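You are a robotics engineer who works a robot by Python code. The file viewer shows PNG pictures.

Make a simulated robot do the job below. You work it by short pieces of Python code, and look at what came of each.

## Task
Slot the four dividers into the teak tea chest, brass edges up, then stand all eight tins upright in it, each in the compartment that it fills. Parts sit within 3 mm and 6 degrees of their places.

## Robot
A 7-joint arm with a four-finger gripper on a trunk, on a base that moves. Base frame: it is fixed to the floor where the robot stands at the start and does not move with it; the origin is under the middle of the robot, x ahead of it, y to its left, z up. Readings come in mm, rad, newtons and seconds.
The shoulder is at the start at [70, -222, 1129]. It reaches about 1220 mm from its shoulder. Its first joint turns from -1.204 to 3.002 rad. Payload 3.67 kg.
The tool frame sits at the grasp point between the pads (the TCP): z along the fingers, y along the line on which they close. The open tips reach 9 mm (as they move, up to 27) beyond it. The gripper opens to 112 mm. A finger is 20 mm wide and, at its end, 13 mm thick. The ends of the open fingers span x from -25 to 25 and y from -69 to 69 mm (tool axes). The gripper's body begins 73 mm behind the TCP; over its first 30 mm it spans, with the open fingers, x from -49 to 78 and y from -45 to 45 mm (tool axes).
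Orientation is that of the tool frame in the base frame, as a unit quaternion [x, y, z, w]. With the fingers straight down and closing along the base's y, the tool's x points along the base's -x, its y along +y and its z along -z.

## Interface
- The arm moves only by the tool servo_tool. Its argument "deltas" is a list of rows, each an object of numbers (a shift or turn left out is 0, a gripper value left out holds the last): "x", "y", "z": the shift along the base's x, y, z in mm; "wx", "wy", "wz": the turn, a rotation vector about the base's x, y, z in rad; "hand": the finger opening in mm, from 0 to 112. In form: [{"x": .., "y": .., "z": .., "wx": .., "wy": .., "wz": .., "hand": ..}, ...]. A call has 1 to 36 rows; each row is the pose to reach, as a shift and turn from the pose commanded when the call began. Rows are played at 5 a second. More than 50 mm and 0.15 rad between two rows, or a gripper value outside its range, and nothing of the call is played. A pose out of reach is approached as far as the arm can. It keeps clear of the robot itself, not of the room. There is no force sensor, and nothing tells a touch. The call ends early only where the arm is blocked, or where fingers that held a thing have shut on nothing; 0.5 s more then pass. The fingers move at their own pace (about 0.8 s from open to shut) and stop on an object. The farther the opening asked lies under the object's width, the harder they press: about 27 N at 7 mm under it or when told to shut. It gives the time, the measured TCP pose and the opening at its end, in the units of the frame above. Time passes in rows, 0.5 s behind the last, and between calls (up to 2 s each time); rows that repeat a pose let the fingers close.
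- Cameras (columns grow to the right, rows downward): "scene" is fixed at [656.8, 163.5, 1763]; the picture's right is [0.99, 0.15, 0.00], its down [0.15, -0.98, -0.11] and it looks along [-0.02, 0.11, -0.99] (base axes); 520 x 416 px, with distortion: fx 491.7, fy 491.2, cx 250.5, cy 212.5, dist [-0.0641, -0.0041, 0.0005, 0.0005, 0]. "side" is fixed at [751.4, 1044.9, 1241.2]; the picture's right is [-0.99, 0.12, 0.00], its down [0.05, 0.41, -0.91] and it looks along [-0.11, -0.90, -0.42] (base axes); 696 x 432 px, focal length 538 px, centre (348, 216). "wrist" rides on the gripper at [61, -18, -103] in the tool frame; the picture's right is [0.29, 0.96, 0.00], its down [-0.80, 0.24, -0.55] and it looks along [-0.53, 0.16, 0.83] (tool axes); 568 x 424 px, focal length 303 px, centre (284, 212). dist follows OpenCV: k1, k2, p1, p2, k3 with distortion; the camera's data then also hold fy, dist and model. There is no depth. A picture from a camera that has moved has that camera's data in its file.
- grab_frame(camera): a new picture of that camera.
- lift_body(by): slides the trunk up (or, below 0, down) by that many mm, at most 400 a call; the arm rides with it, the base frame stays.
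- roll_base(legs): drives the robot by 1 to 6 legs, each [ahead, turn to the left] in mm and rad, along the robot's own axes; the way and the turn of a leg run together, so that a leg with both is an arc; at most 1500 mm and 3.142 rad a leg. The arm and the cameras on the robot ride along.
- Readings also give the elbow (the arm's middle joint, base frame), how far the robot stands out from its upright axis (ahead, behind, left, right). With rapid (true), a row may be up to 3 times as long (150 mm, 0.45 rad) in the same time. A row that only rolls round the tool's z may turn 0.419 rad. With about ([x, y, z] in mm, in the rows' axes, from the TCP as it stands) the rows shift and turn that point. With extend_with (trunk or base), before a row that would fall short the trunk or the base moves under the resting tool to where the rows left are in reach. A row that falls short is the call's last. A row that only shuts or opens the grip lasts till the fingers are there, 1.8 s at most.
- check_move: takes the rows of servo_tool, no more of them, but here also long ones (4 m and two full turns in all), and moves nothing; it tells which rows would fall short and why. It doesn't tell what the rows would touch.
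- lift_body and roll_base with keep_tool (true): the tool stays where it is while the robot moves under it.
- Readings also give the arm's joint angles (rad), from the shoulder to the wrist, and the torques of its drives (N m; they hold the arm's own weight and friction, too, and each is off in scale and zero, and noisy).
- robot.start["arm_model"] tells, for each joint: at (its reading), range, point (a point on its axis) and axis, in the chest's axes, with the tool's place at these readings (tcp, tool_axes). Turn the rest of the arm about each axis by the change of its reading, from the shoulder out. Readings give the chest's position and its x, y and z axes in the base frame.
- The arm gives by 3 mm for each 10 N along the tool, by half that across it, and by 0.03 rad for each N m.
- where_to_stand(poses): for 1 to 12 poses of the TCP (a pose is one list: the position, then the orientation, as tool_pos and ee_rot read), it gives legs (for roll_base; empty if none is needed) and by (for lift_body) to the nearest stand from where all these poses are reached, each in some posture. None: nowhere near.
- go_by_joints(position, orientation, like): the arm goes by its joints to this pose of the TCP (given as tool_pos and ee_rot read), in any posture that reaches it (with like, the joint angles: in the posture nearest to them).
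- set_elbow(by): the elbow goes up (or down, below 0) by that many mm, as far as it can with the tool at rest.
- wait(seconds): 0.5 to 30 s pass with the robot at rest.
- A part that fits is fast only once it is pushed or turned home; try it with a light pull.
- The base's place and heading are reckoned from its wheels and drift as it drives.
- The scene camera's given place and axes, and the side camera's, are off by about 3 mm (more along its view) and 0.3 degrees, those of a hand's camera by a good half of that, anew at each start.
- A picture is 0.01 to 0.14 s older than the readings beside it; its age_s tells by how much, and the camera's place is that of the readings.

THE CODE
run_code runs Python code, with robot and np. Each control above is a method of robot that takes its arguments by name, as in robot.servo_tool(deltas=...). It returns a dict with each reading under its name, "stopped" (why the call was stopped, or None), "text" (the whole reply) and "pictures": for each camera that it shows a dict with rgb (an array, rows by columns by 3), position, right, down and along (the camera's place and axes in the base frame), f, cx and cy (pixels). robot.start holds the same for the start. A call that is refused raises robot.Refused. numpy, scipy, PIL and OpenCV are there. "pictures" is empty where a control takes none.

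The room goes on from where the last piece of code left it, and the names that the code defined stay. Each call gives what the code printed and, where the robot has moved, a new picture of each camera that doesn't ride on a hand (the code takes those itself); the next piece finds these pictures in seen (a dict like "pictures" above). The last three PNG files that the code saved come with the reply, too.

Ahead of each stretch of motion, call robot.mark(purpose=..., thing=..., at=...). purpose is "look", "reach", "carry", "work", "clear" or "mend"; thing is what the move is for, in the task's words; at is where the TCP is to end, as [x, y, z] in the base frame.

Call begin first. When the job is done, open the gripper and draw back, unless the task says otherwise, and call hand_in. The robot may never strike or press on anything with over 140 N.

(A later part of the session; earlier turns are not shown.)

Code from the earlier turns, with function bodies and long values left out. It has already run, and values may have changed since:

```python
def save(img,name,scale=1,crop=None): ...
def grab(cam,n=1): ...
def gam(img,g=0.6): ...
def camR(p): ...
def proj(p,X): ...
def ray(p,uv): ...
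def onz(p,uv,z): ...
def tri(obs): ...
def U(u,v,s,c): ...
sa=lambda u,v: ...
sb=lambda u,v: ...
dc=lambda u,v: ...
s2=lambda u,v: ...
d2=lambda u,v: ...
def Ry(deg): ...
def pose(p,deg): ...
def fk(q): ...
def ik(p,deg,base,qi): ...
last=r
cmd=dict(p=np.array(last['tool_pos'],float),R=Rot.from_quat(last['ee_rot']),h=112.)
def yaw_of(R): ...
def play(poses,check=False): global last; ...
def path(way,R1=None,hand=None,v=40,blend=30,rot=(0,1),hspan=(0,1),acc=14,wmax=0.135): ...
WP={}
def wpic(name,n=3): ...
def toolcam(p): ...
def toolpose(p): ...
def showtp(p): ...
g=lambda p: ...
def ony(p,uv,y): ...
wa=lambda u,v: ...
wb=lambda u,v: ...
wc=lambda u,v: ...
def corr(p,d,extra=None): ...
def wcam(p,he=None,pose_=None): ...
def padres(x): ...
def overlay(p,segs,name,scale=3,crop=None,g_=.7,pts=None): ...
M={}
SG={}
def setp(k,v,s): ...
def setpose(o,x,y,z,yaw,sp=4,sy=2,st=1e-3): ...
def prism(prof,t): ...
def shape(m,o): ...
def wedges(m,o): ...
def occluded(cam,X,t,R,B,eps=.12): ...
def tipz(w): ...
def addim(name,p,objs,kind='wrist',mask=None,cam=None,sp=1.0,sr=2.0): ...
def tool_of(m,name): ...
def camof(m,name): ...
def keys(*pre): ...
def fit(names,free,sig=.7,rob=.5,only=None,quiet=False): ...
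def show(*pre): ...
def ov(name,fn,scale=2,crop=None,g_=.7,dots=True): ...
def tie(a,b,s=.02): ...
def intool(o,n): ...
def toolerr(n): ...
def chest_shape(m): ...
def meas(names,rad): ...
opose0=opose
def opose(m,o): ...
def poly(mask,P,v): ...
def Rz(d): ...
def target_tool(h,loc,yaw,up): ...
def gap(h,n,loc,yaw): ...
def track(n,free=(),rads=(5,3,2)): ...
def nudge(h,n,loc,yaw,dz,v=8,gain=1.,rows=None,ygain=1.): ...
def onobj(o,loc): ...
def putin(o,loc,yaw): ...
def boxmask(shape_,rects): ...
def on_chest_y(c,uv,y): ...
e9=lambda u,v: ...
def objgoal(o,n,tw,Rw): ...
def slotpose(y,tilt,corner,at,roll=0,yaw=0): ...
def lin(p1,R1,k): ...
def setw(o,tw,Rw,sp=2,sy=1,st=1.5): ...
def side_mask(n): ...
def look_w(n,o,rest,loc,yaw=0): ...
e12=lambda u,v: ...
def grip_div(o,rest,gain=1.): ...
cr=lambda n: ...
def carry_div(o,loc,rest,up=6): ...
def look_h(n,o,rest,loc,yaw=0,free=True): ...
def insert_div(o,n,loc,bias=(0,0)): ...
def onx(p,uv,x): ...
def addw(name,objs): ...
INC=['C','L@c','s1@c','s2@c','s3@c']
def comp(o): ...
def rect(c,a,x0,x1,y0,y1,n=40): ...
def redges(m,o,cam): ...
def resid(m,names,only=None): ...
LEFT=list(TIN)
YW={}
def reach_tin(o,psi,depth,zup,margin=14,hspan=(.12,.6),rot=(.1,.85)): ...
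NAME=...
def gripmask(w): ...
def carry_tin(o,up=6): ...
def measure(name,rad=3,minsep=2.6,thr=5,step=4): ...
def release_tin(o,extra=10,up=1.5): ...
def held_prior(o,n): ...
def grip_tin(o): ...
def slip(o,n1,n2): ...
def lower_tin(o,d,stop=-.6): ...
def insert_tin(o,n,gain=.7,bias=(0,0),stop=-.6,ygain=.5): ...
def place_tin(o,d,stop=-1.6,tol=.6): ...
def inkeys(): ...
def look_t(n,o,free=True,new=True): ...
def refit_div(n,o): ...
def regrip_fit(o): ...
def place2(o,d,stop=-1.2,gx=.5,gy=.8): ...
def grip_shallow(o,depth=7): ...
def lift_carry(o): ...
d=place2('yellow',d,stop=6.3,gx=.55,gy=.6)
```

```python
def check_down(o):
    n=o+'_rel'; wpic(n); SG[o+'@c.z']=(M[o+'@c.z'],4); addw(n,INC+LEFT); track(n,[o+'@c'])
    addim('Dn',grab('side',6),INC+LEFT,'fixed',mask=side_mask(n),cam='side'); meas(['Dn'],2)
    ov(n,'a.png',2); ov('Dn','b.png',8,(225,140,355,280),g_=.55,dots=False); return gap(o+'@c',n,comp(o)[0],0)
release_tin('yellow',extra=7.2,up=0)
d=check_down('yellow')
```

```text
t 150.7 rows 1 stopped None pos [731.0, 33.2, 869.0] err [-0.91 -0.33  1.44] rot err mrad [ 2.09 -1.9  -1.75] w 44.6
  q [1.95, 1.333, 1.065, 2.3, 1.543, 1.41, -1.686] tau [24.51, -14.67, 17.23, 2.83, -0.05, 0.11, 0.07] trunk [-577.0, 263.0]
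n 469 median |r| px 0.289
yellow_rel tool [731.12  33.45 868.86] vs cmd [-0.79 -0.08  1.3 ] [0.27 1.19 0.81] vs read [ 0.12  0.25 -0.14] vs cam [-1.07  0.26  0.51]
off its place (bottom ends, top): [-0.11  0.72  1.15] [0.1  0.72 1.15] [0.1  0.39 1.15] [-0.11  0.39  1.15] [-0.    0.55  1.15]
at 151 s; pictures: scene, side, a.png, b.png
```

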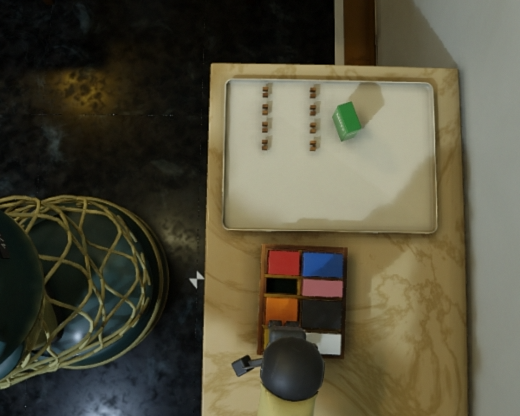

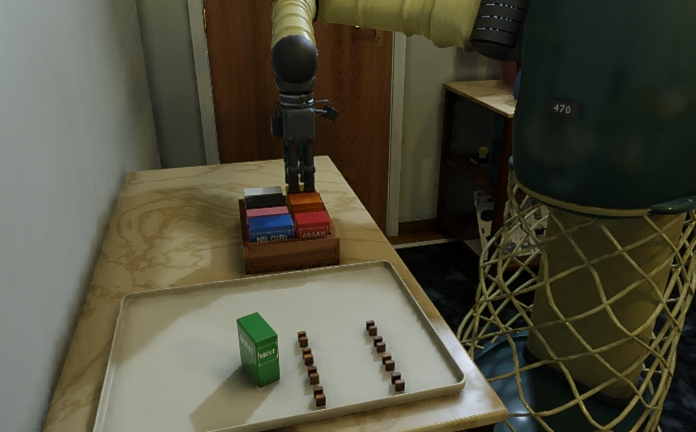

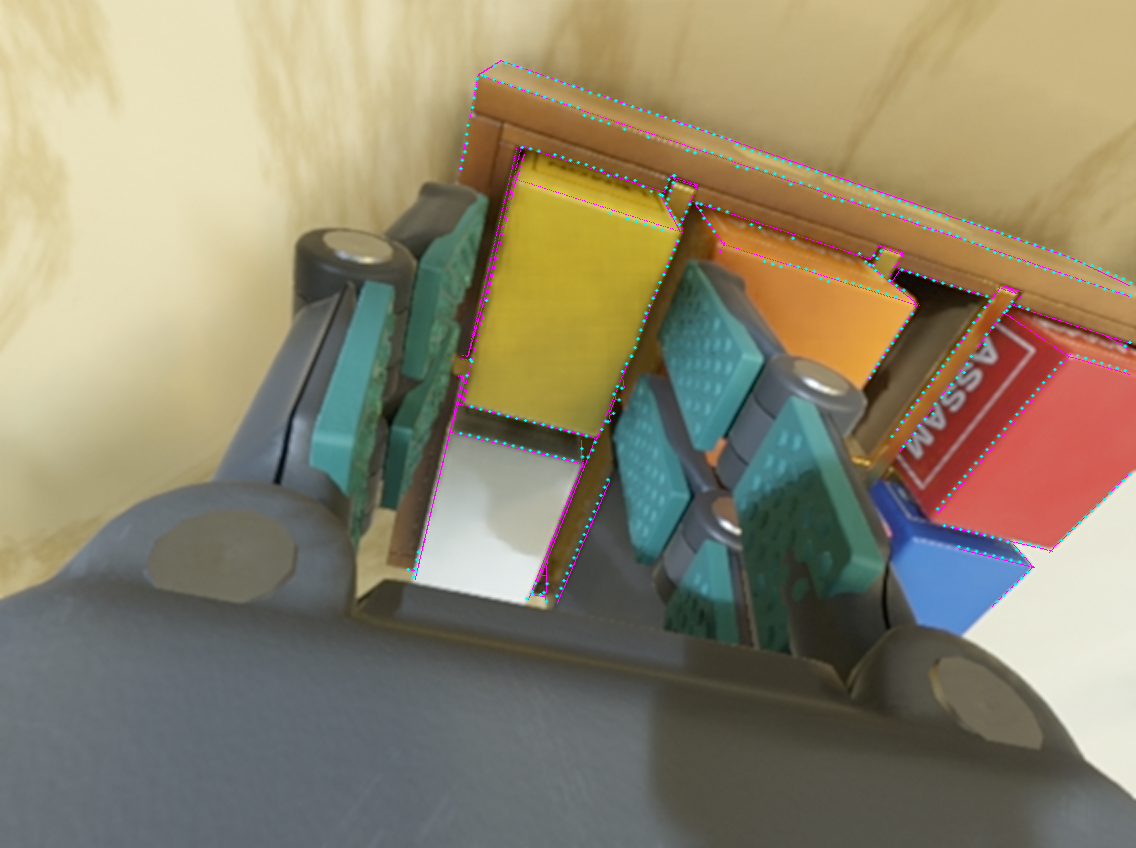

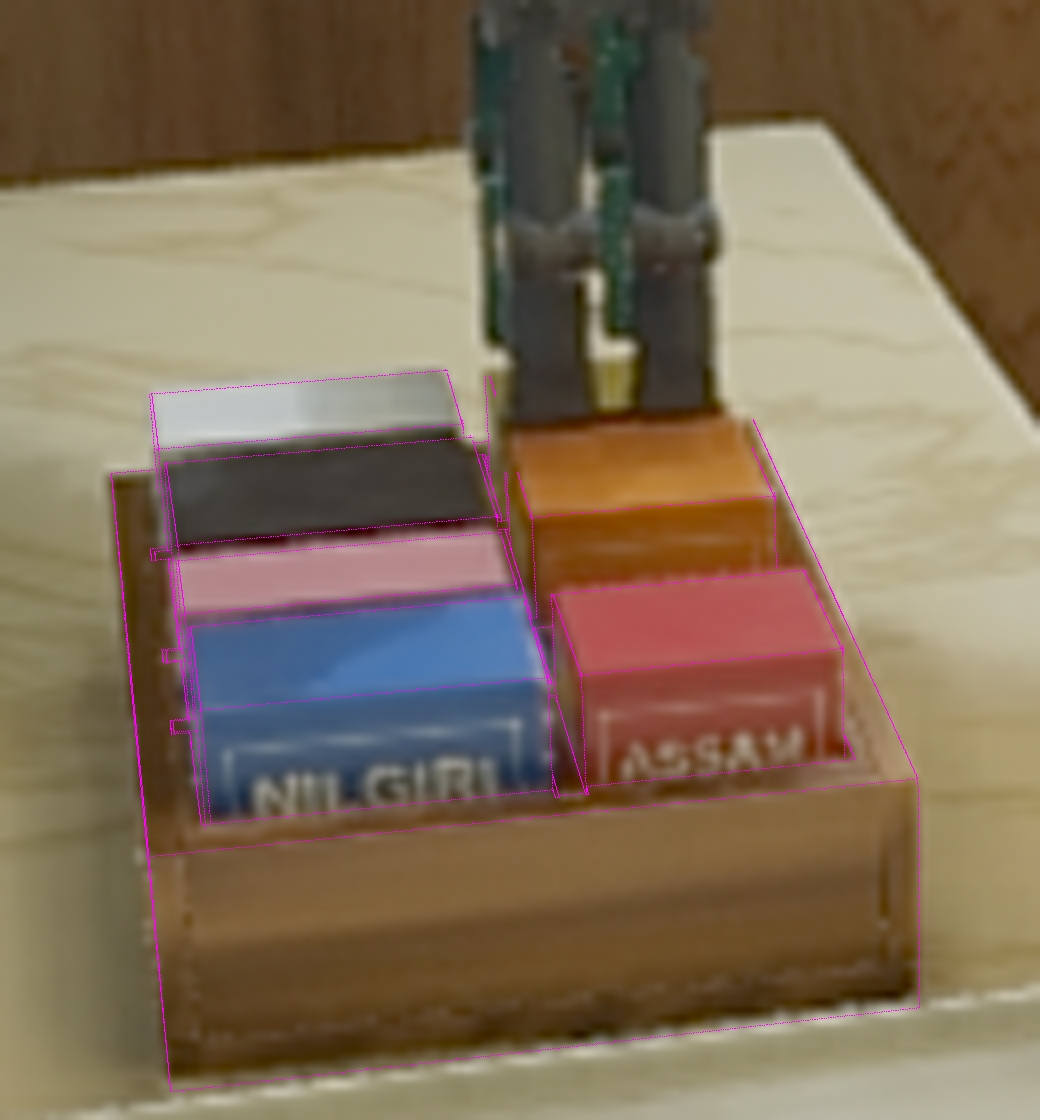

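```python
setp('yellow@c.z',M['C.z']-M['cd']+M['TH'],.3)
d,e=reach_tin('green',M['green.a'],7.5,900,margin=14,rot=(.1,.85),hspan=(.2,.5))
if abs(d[0])<3 and abs(d[1])<3 and abs(e[0])<2:
    ok=grip_shallow('green'); dep=tipz(M['green.W'])+M['green@h.z']
    if ok and 5.5<dep<9.5: d=lift_carry('green')
```

```text
t 154.7 rows 18 stopped None pos [805.6, 477.2, 853.8] err [ 0.42  0.99 -1.19] rot err mrad [-4.45  0.42  2.98] w 44.6
  q [1.77, 0.408, 1.162, 1.466, 1.796, 1.272, -0.443] tau [51.4, -2.32, 19.81, -1.3, -0.1, 0.06, -0.04] trunk [-577.0, 263.0]
n 60 median |r| px 0.207
green_pre tool [805.76 477.49 855.34] vs cmd [0.57 1.28 0.35] [-4.51  1.14  2.41] vs read [0.16 0.29 1.54] vs cam [0.08 0.66 0.84]
n 80 median |r| px 0.141
green_pre tool [805.66 476.96 855.55] vs cmd [0.48 0.74 0.56] [-4.96  1.21  2.86] vs read [ 0.06 -0.24  1.75] vs cam [-0.01  0.13  1.05]
green x=805.84(0.41) y=476.50(0.36) z=834.99(0.13) a=-63.50(0.21) L=58.04(0.21) W=30.27(0.16)
green in tool [-0.41  0.02 20.56] yaw,pitch,roll [0.2  0.22 0.19]
green in tool [-0.41  0.02 20.56] yaw,pitch,roll [0.2  0.22 0.19]
t 155.3 rows 1 stopped None pos [805.5, 476.5, 854.3] err [ 0.32  0.29 -0.69] rot err mrad [-3.39  2.11  2.98] w 30.0
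  q [1.772, 0.408, 1.162, 1.468, 1.796, 1.272, -0.442] tau [50.6, -1.92, 19.79, -2.0, -0.07, 0.29, 0.03] trunk [-577.0, 263.0]
n 39 median |r| px 0.087
green_grip tool [805.6  476.7  855.77] vs cmd [0.41 0.49 0.78] [-5.25  1.37  3.45] vs read [0.1  0.2  1.47] vs cam [-0.4   0.49  1.16]
green in tool [-0.21  0.2  20.78] yaw,pitch,roll [0.17 0.23 0.2 ]
n 64 median |r| px 0.031
green_grip tool [806.07 475.45 855.76] vs cmd [ 0.89 -0.77  0.77] [-4.26  0.82  3.16] vs read [ 0.57 -1.05  1.46] vs cam [ 0.07 -0.76  1.15]
green@h x=0.27(0.10) y=0.19(0.12) z=-20.78(0.09) a=0.01(0.15) r=0.18(0.23) p=0.25(0.09)
width 30.0 model 30.267830565418866 depth 6.217062944528312
t 156.1 rows 2 stopped None pos [806.9, 475.7, 861.4] err [ 1.72 -0.51 -1.59] rot err mrad [-3.39  2.11  2.98] w 30.0
  q [1.778, 0.41, 1.166, 1.468, 1.803, 1.279, -0.445] tau [52.8, -2.19, 19.83, -1.94, 0.01, 0.24, 0.07] trunk [-577.0, 263.0]
slip (0.9936131417412963, 0.0, 0.0)
t 160.5 rows 20 stopped None pos [720.2, 134.7, 912.2] err [-0.2   2.14 -0.05] rot err mrad [ 0.09 -2.   -1.75] w 30.0
  q [1.927, 1.105, 1.173, 2.236, 1.644, 1.412, -1.539] tau [31.44, -11.49, 18.4, 1.6, -0.06, 0.13, 0.07] trunk [-577.0, 263.0]
clearance [1.09 0.56]
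n 486 median |r| px 0.384
green_lo tool [719.58 133.7  912.23] vs cmd [-0.82  1.14 -0.02] [ 1.85  1.4  -0.34] vs read [-0.62 -1.    0.03] vs cam [-1.03 -0.24  0.22]
green@h x=0.13(0.12) y=0.27(0.12) z=-20.76(0.10) a=-0.02(0.15) r=0.15(0.21) p=0.24(0.10)
off its place (bottom ends, top): [-0.82  1.65 50.47] [-0.8   1.65 50.59] [-0.8   1.63 50.3 ] [-0.82  1.63 50.18] [-0.45  1.36 50.38]
slip (0.9550410612975535, 0.0, 0.0)
n 57 median |r| px 0.032
green@h x=0.27(0.10) y=0.18(0.12) z=-20.79(0.09) a=0.01(0.15) r=0.18(0.22) p=0.25(0.09)
n 442 median |r| px 0.24
n 437 median |r| px 0.226
[array([-0.02,  0.85]), array([-0.26,  0.78]), array([-0.15,  0.63]), array([ 0.09, -0.29])]
(array([-40.91,  25.89,  26.23]), array([1.03, 0.52]))
green_lo tool [719.69 133.87 912.06] vs cmd [-0.71  1.31 -0.19] [ 1.55  1.02 -0.17] vs read [-0.51 -0.83 -0.14] vs cam [-0.92 -0.07  0.05]
off its place (bottom ends, top): [-0.61  1.56 50.47] [-0.61  1.56 50.61] [-0.61  1.56 50.31] [-0.61  1.56 50.16] [-0.23  1.22 50.38]
at 161 s; pictures: scene, side, c.png, a.png, b.png
```

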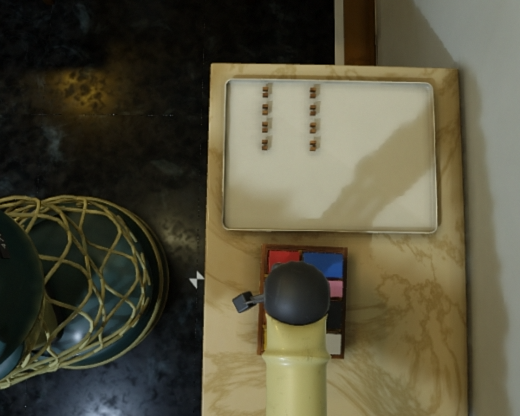

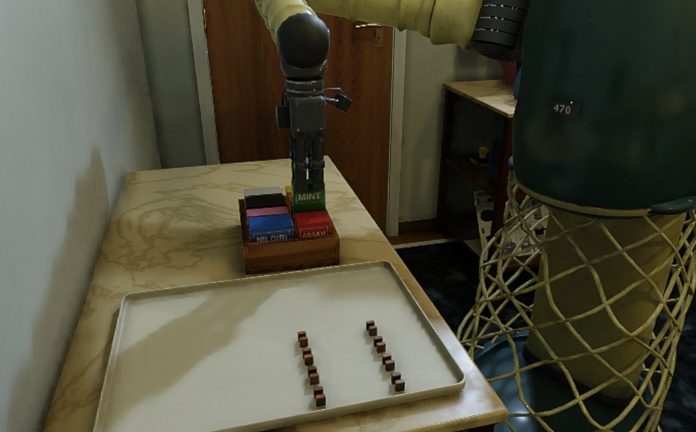

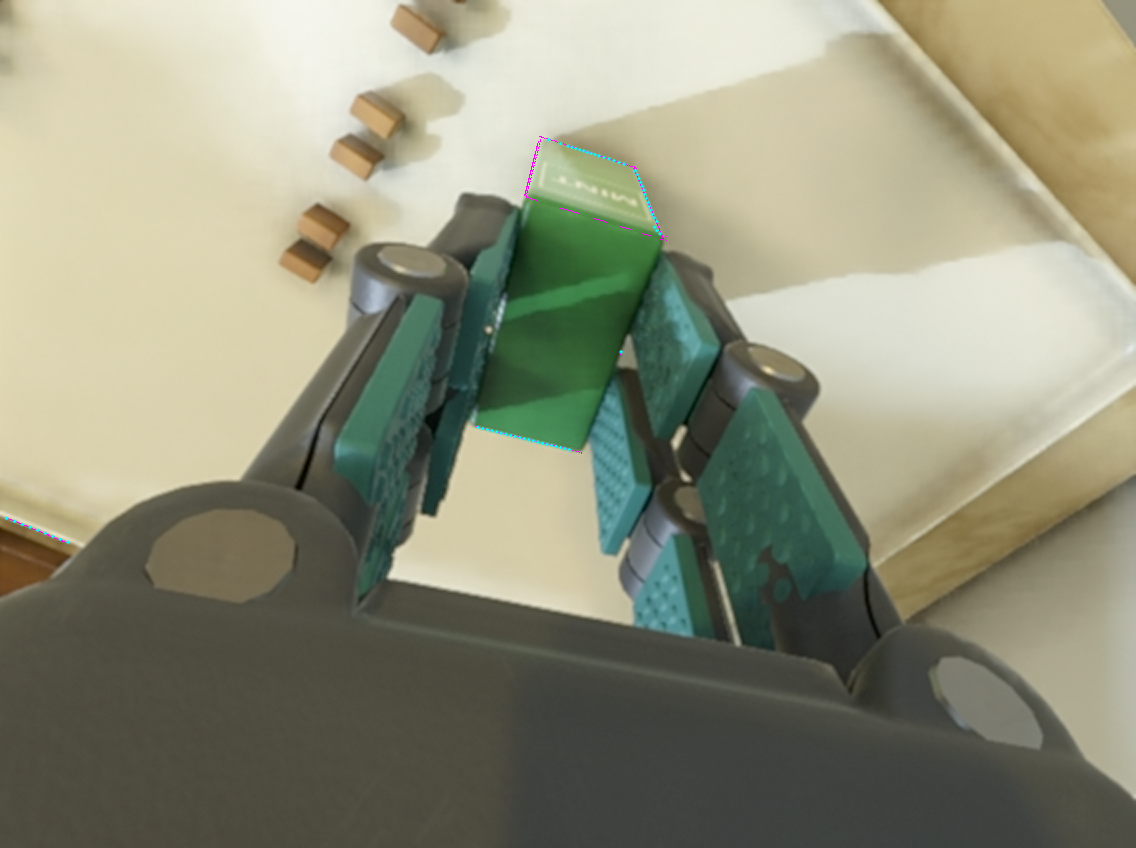

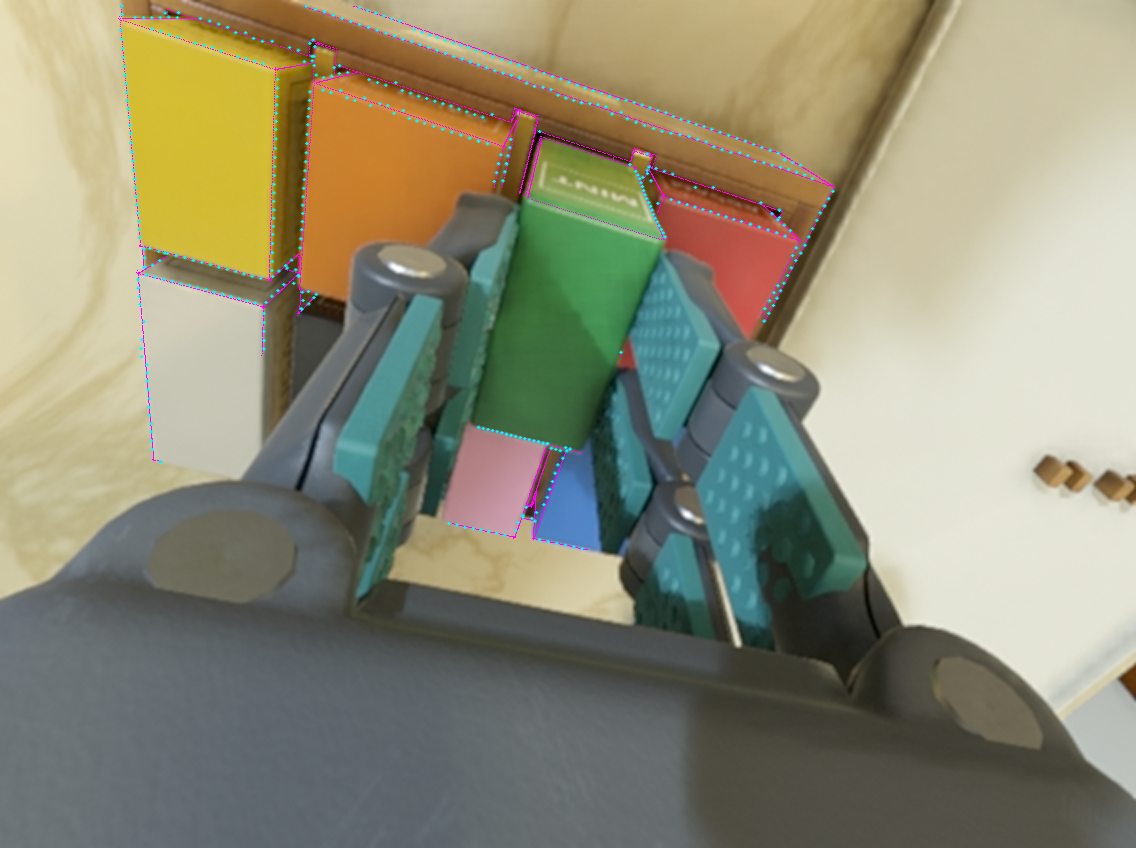

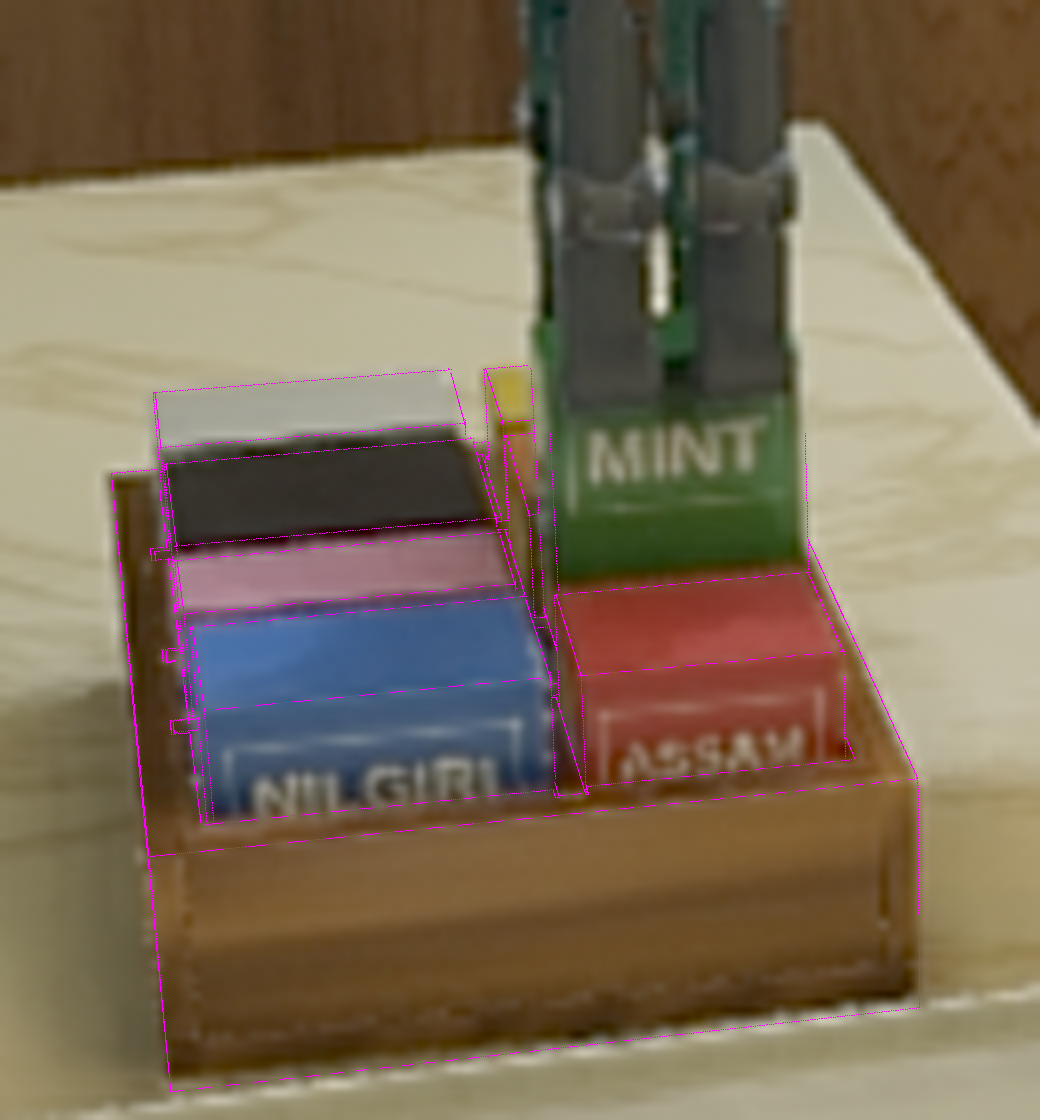

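```python
ct,cR=opose0(M,'C')
def ygap(x):
    f=lambda k:((opose0(M,k)[0]-ct)@cR)[1]+np.radians(M[k+'.a']-M['C.a'])*x
    a,b=f('s2@c')+M['t']/2,f('s3@c')-M['t']/2; return (a+b)/2,b-a
print(ygap(-70),ygap(-12),comp('green'))
e=d[:4,:2].mean(0); p1=cmd['p']-cR@np.array([e[0]*.4,e[1]*.65,0]); dz=d[:4,2].min()-M['cd']-2
r=play([(p1-[0,0,dz/2],cmd['R'],None),(p1-[0,0,dz],cmd['R'],None)])
d=look_t('green_lo2','green',free=False)
save(gam(WP['green_lo2']['flt'],.6),'c.png',12,(245,45,345,130))
```

```text
(np.float64(25.937359798943763), np.float64(30.576942070947602)) (np.float64(25.901755873043953), np.float64(31.180868642114532)) (array([-40.91,  25.89,  26.23]), array([1.03, 0.52]))
t 161.2 rows 2 stopped None pos [720.8, 133.5, 911.9] err [0.06 1.93 2.23] rot err mrad [ 2.09 -1.9  -1.75] w 30.0
  q [1.925, 1.108, 1.169, 2.236, 1.641, 1.41, -1.543] tau [31.55, -11.49, 17.97, 1.02, -0.09, 0.25, 0.06] trunk [-577.0, 263.0]
n 520 median |r| px 0.267
green_lo2 tool [720.72 132.41 910.08] vs cmd [-0.02  0.85  0.41] [2.26 0.89 0.47] vs read [-0.08 -1.09 -1.82] vs cam [-0.61  0.32 -0.6 ]
off its place (bottom ends, top): [ 0.38  0.07 48.44] [ 0.38  0.07 48.61] [ 0.38  0.08 48.36] [ 0.38  0.08 48.19] [ 0.7  -0.33 48.4 ]
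at 161 s; pictures: scene, side, a.png, b.png, c.png
```

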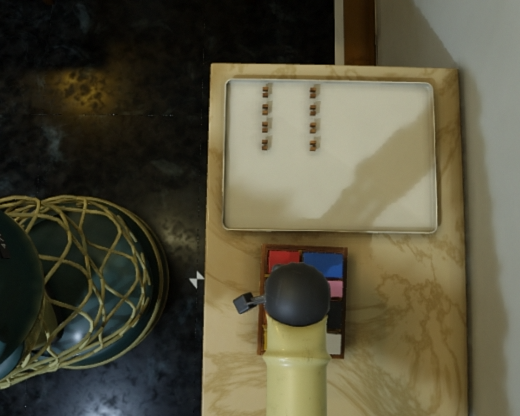

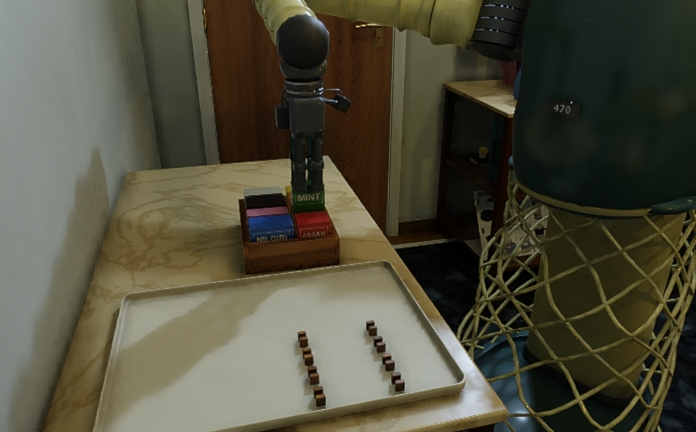

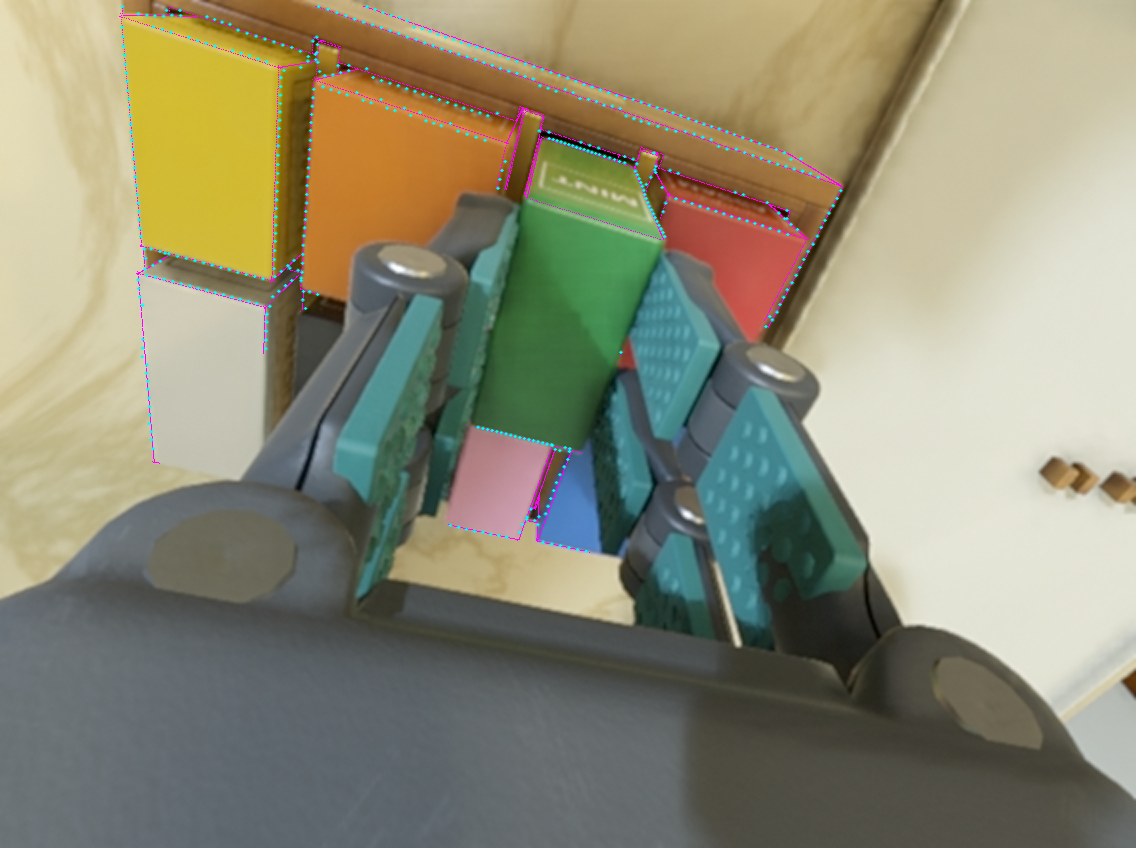

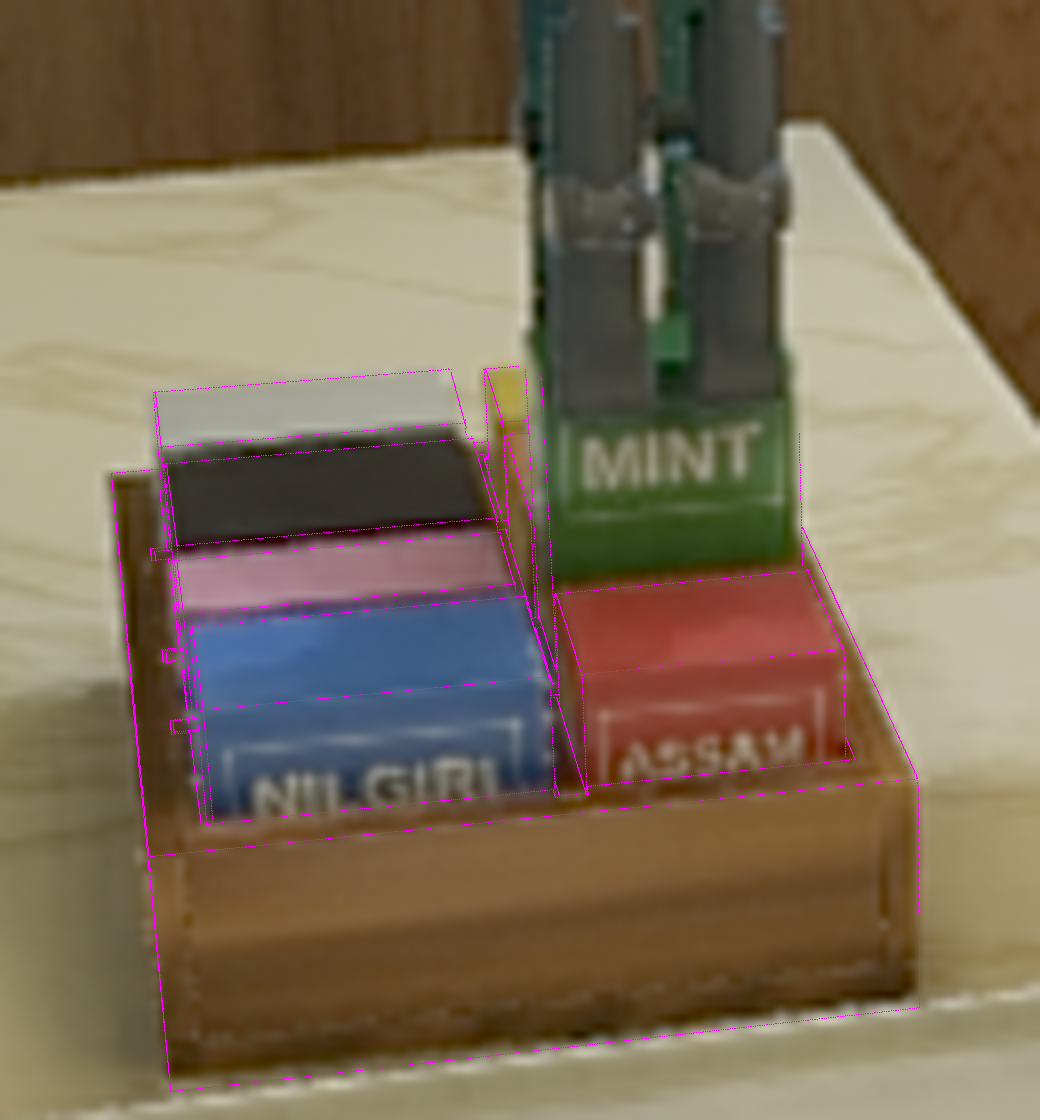

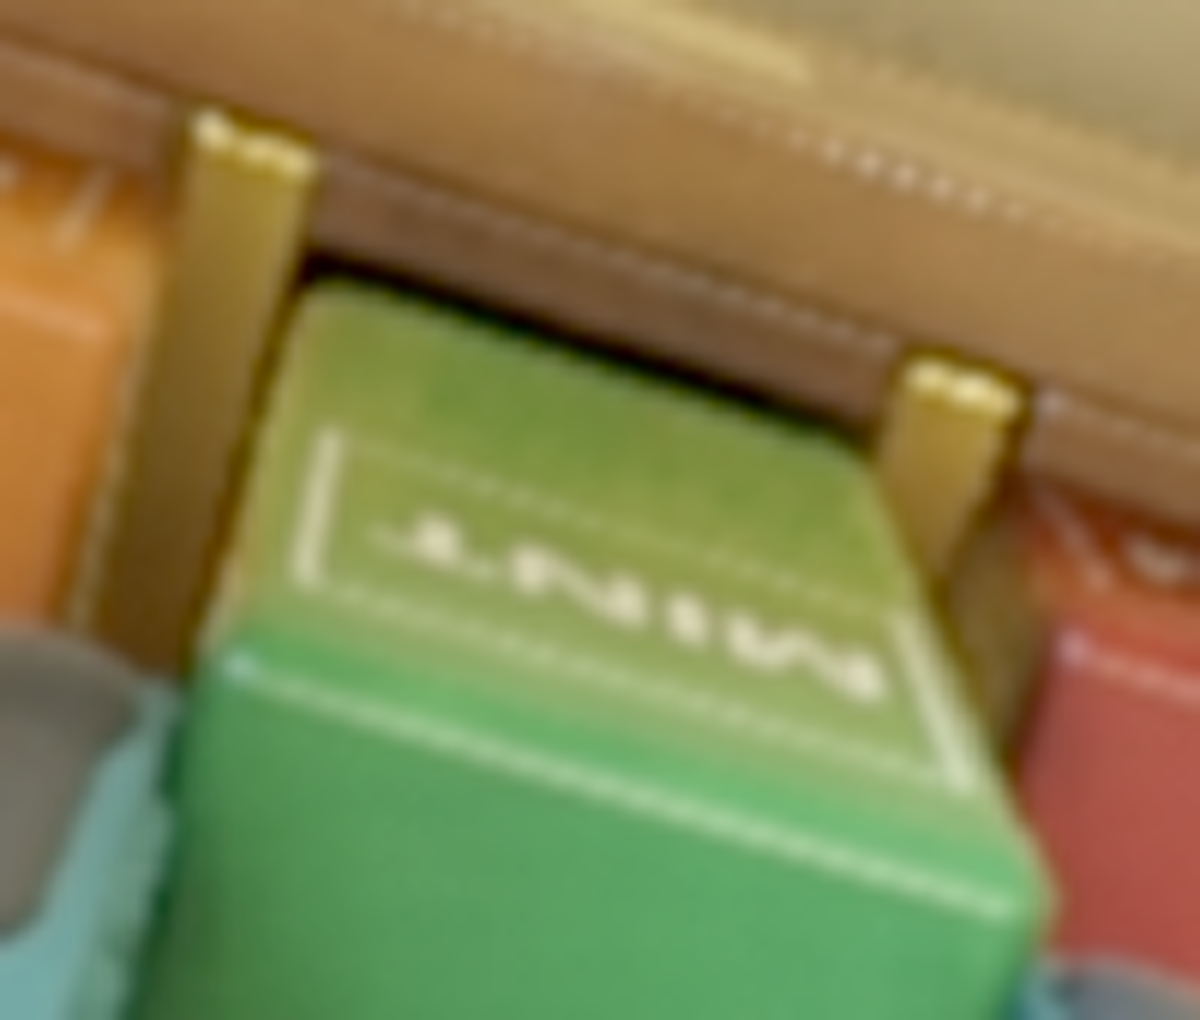

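```python
d=insert_tin('green','green_lo2',gain=0,ygain=0,stop=5.8)
```

```text
off its place (bottom ends, top): [ 0.38  0.07 48.44] [ 0.38  0.07 48.61] [ 0.38  0.08 48.36] [ 0.38  0.08 48.19] [ 0.7  -0.33 48.4 ]
correction [-0. -0.  0.] -0.0
t 162.0 rows 3 stopped None pos [721.5, 131.6, 903.9] err [0.76 0.03 0.77] rot err mrad [ 0.09 -2.   -1.75] w 30.0
  q [1.918, 1.11, 1.162, 2.236, 1.63, 1.403, -1.545] tau [31.77, -10.23, 18.38, 1.58, -0.09, 0.16, -0.02] trunk [-577.0, 263.0]
n 547 median |r| px 0.274
green_in tool [721.57 131.64 903.81] vs cmd [0.83 0.07 0.68] [ 1.54  1.22 -0.19] vs read [ 0.07  0.04 -0.09] vs cam [-0.36  0.07  0.19]
off its place (bottom ends, top): [ 1.15 -0.79 42.11] [ 1.15 -0.79 42.26] [ 1.15 -0.78 41.95] [ 1.15 -0.78 41.8 ] [ 1.53 -1.12 42.03]
slip (0.9933911327763, 0.0, 0.0)
t 163.4 rows 6 stopped None pos [719.8, 132.2, 868.9] err [-0.   0.1  2. ] rot err mrad [ 0.    0.   -1.75] w 30.0
  q [1.88, 1.1, 1.127, 2.234, 1.576, 1.356, -1.532] tau [28.87, -9.8, 15.37, 1.49, -0.58, 0.17, 0.09] trunk [-577.0, 263.0]
n 598 median |r| px 0.46
green_home tool [719.89 131.77 868.9 ] vs cmd [ 0.09 -0.33  2.  ] [-1.96  2.99 -0.09] vs read [ 0.09 -0.43 -0.  ] vs cam [-0.38 -0.17  0.34]
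off its place (bottom ends, top): [-0.63 -0.78  7.54] [-0.64 -0.78  7.65] [-0.64 -0.76  7.28] [-0.63 -0.76  7.17] [-0.17 -1.03  7.41]
at 163 s; pictures: scene, side, a.png, b.png
```

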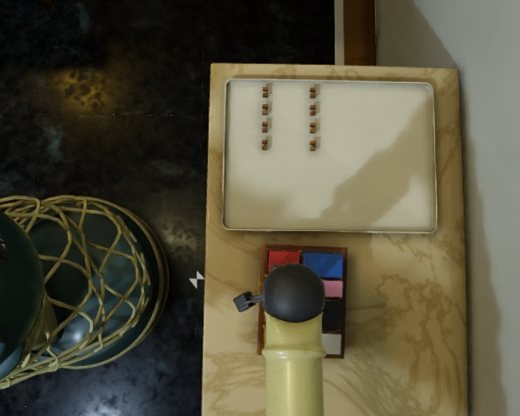

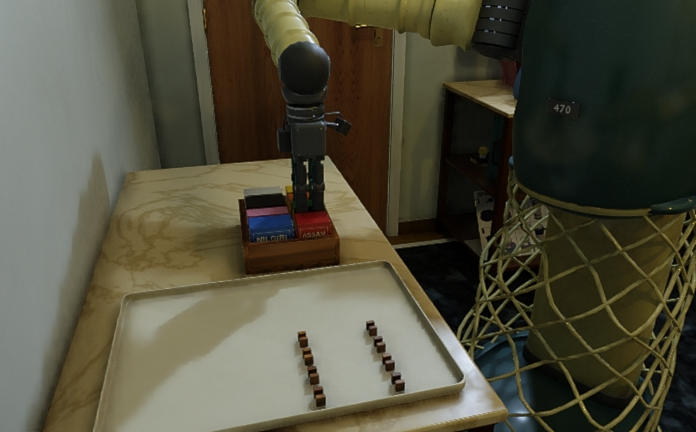

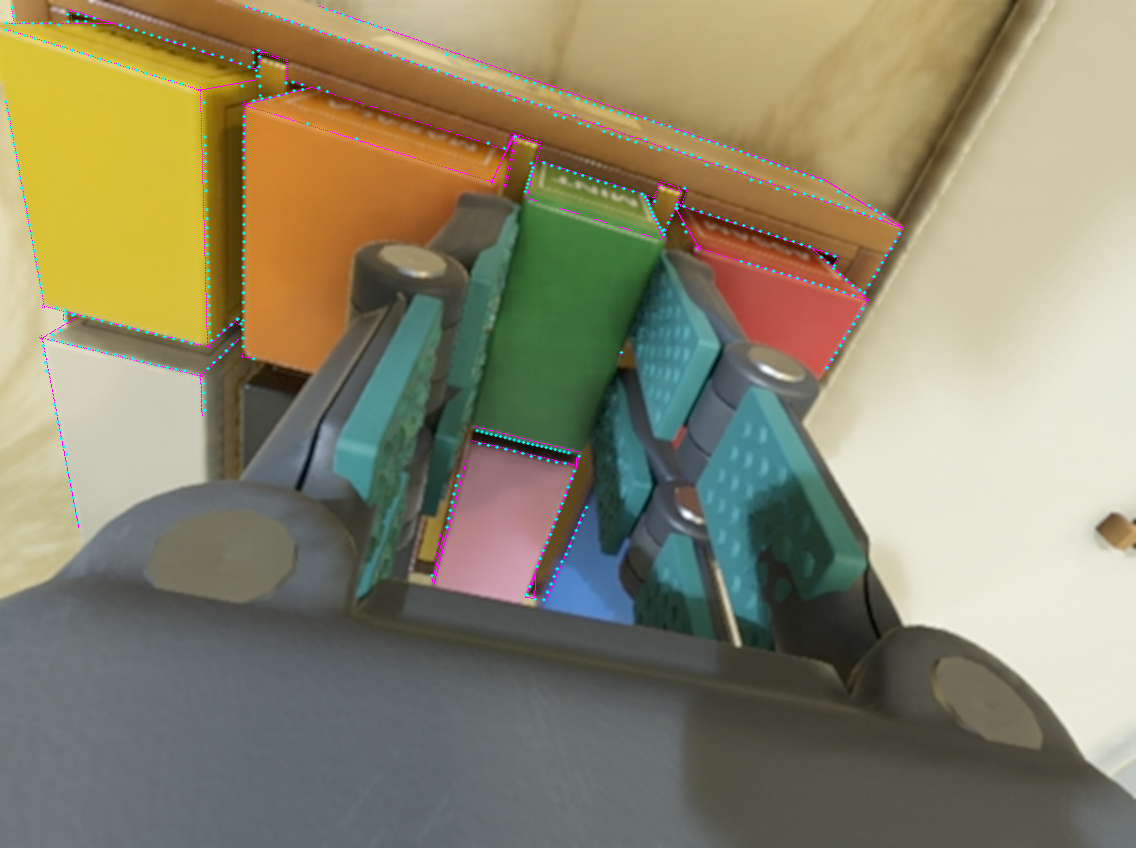

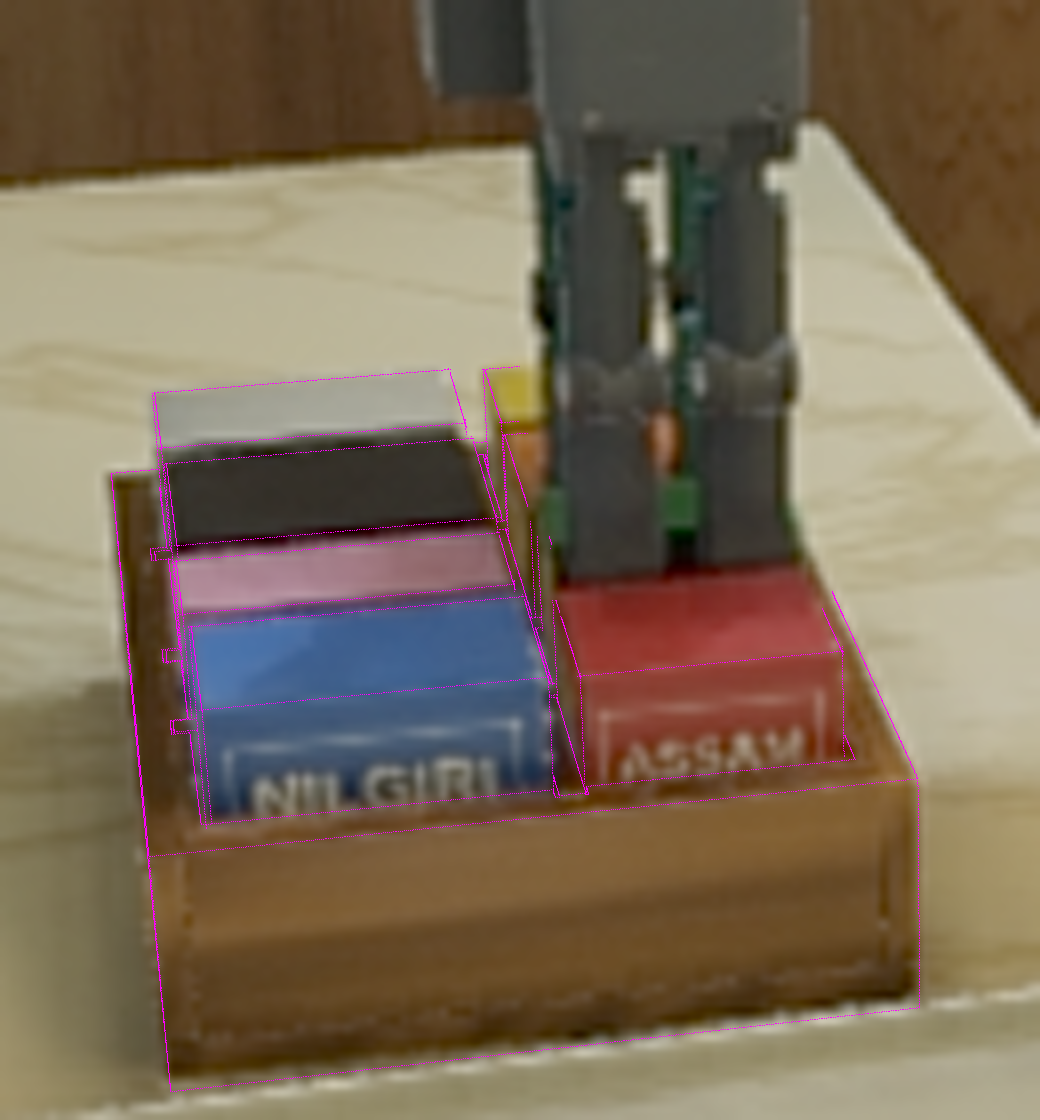

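```python
print(M['green.L'],M['green.W'],YW['green'])
release_tin('green',extra=8,up=1.)
d=check_down('green'); print(d, M['green@c.z'], [ (k,round(M[k+'.z'],1)) for k in INC if k+'.z' in M])
```

```text
58.0404244920422 30.267830565418866 0
t 164.1 rows 1 stopped None pos [719.9, 132.7, 868.8] err [0.1 0.6 0.9] rot err mrad [0.   0.   0.25] w 38.2
  q [1.88, 1.1, 1.127, 2.232, 1.578, 1.354, -1.532] tau [29.49, -10.51, 16.64, 0.84, -0.1, -0.04, -0.05] trunk [-577.0, 263.0]
n 506 median |r| px 0.195
green_rel tool [720.06 132.01 868.96] vs cmd [ 0.26 -0.09  1.06] [0.92 2.88 0.36] vs read [ 0.16 -0.69  0.16] vs cam [-0.3  -0.24  0.15]
off its place (bottom ends, top): [ 0.03 -0.02 -0.06] [ 0.15 -0.02 -0.06] [ 0.15 -0.25 -0.06] [ 0.03 -0.25 -0.06] [ 0.09 -0.13 -0.06]
[[ 0.03 -0.02 -0.06]
 [ 0.15 -0.02 -0.06]
 [ 0.15 -0.25 -0.06]
 [ 0.03 -0.25 -0.06]
 [ 0.09 -0.13 -0.06]] 840.833075594172 [('C', np.float64(814.7)), ('L@c', np.float64(815.2)), ('s1@c', np.float64(814.5)), ('s2@c', np.float64(814.6)), ('s3@c', np.float64(814.8)), ('pink@c', 840.9), ('blue@c', 840.9), ('white@c', 840.9), ('black@c', 840.9), ('red@c', 840.9), ('orange@c', 840.9), ('yellow@c', 840.9), ('green@c', np.float64(840.8))]
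at 164 s; pictures: scene, side, a.png, b.png
```

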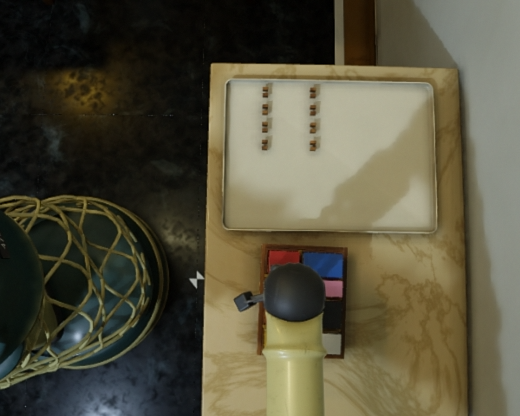

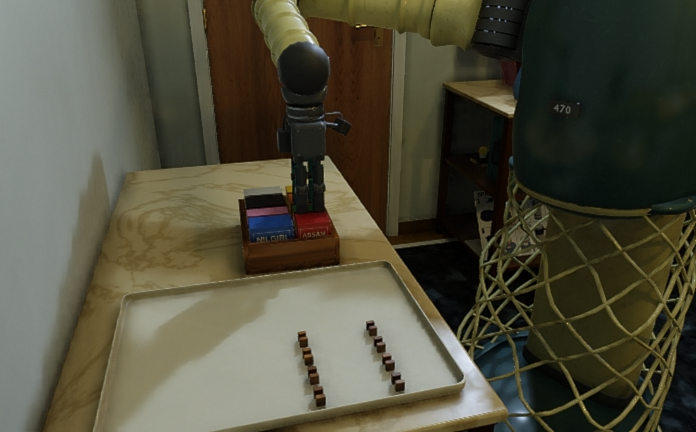

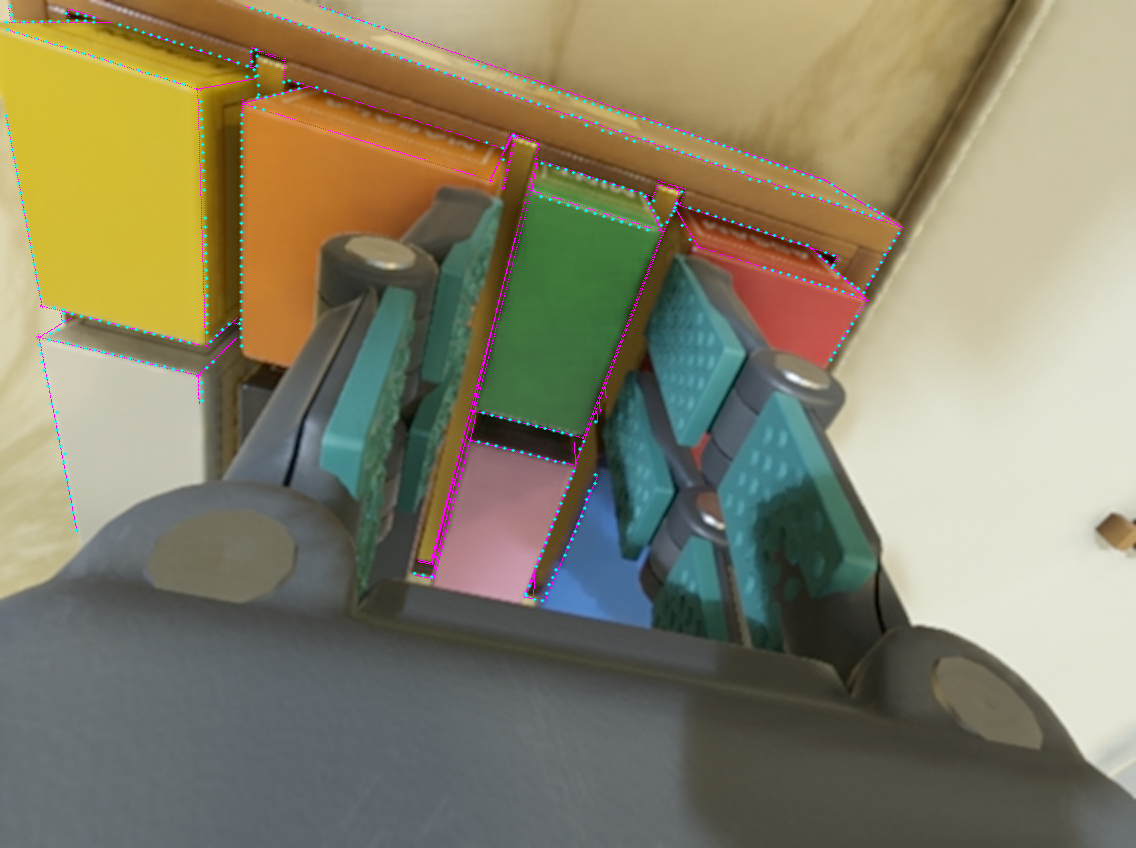

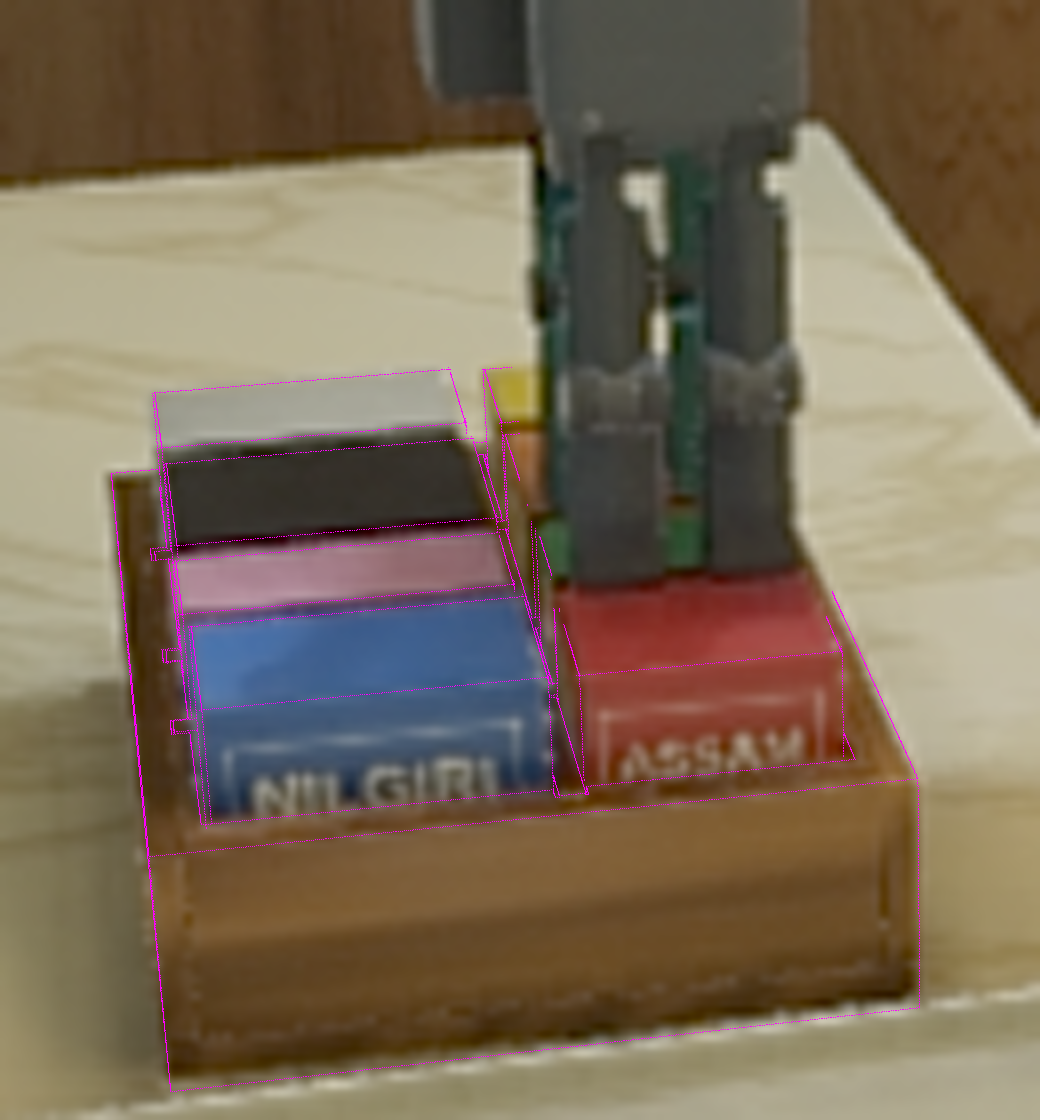

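```python
print(last['text'])
for end in ([690,-70,1010],[660,-60,1010],[720,132,1040]):
    P=path([[719.8,132.1,960],end],hand=112,hspan=(.2,.9),blend=50)
    print(end); play(P,check=True)
```

```text
time_s: 164.1
tool_pos: [719.9, 132.7, 868.8]
ee_rot: [-0.047, 0.999, 0.0, 0.0]
width: 38.2
joint angles: [1.88, 1.1, 1.127, 2.232, 1.578, 1.354, -1.532]
joint torques: [29.49, -10.51, 16.64, 0.84, -0.1, -0.04, -0.05]
elbow: [745.1, -337.4, 1192.0]
joints allow a turn about the tool's z of: [4.538, -1.396]
trunk travel left (down, up): [-577.0, 263.0]
robot x, y, heading: [94.8, 31.1, 0.596]
stands out: [631.0, 280.0, 300.0, 759.0]
chest position: [96.8, 30.2, 1127.4]
chest axes: [[0.8246, 0.5657, 0.0001], [-0.5657, 0.8246, 0.0006], [0.0002, -0.0006, 1.0]]
[690, -70, 1010]
10 every row is in reach
[660, -60, 1010]
10 every row is in reach
[720, 132, 1040]
8 every row is in reach
at 164 s; pictures: scene, side
```

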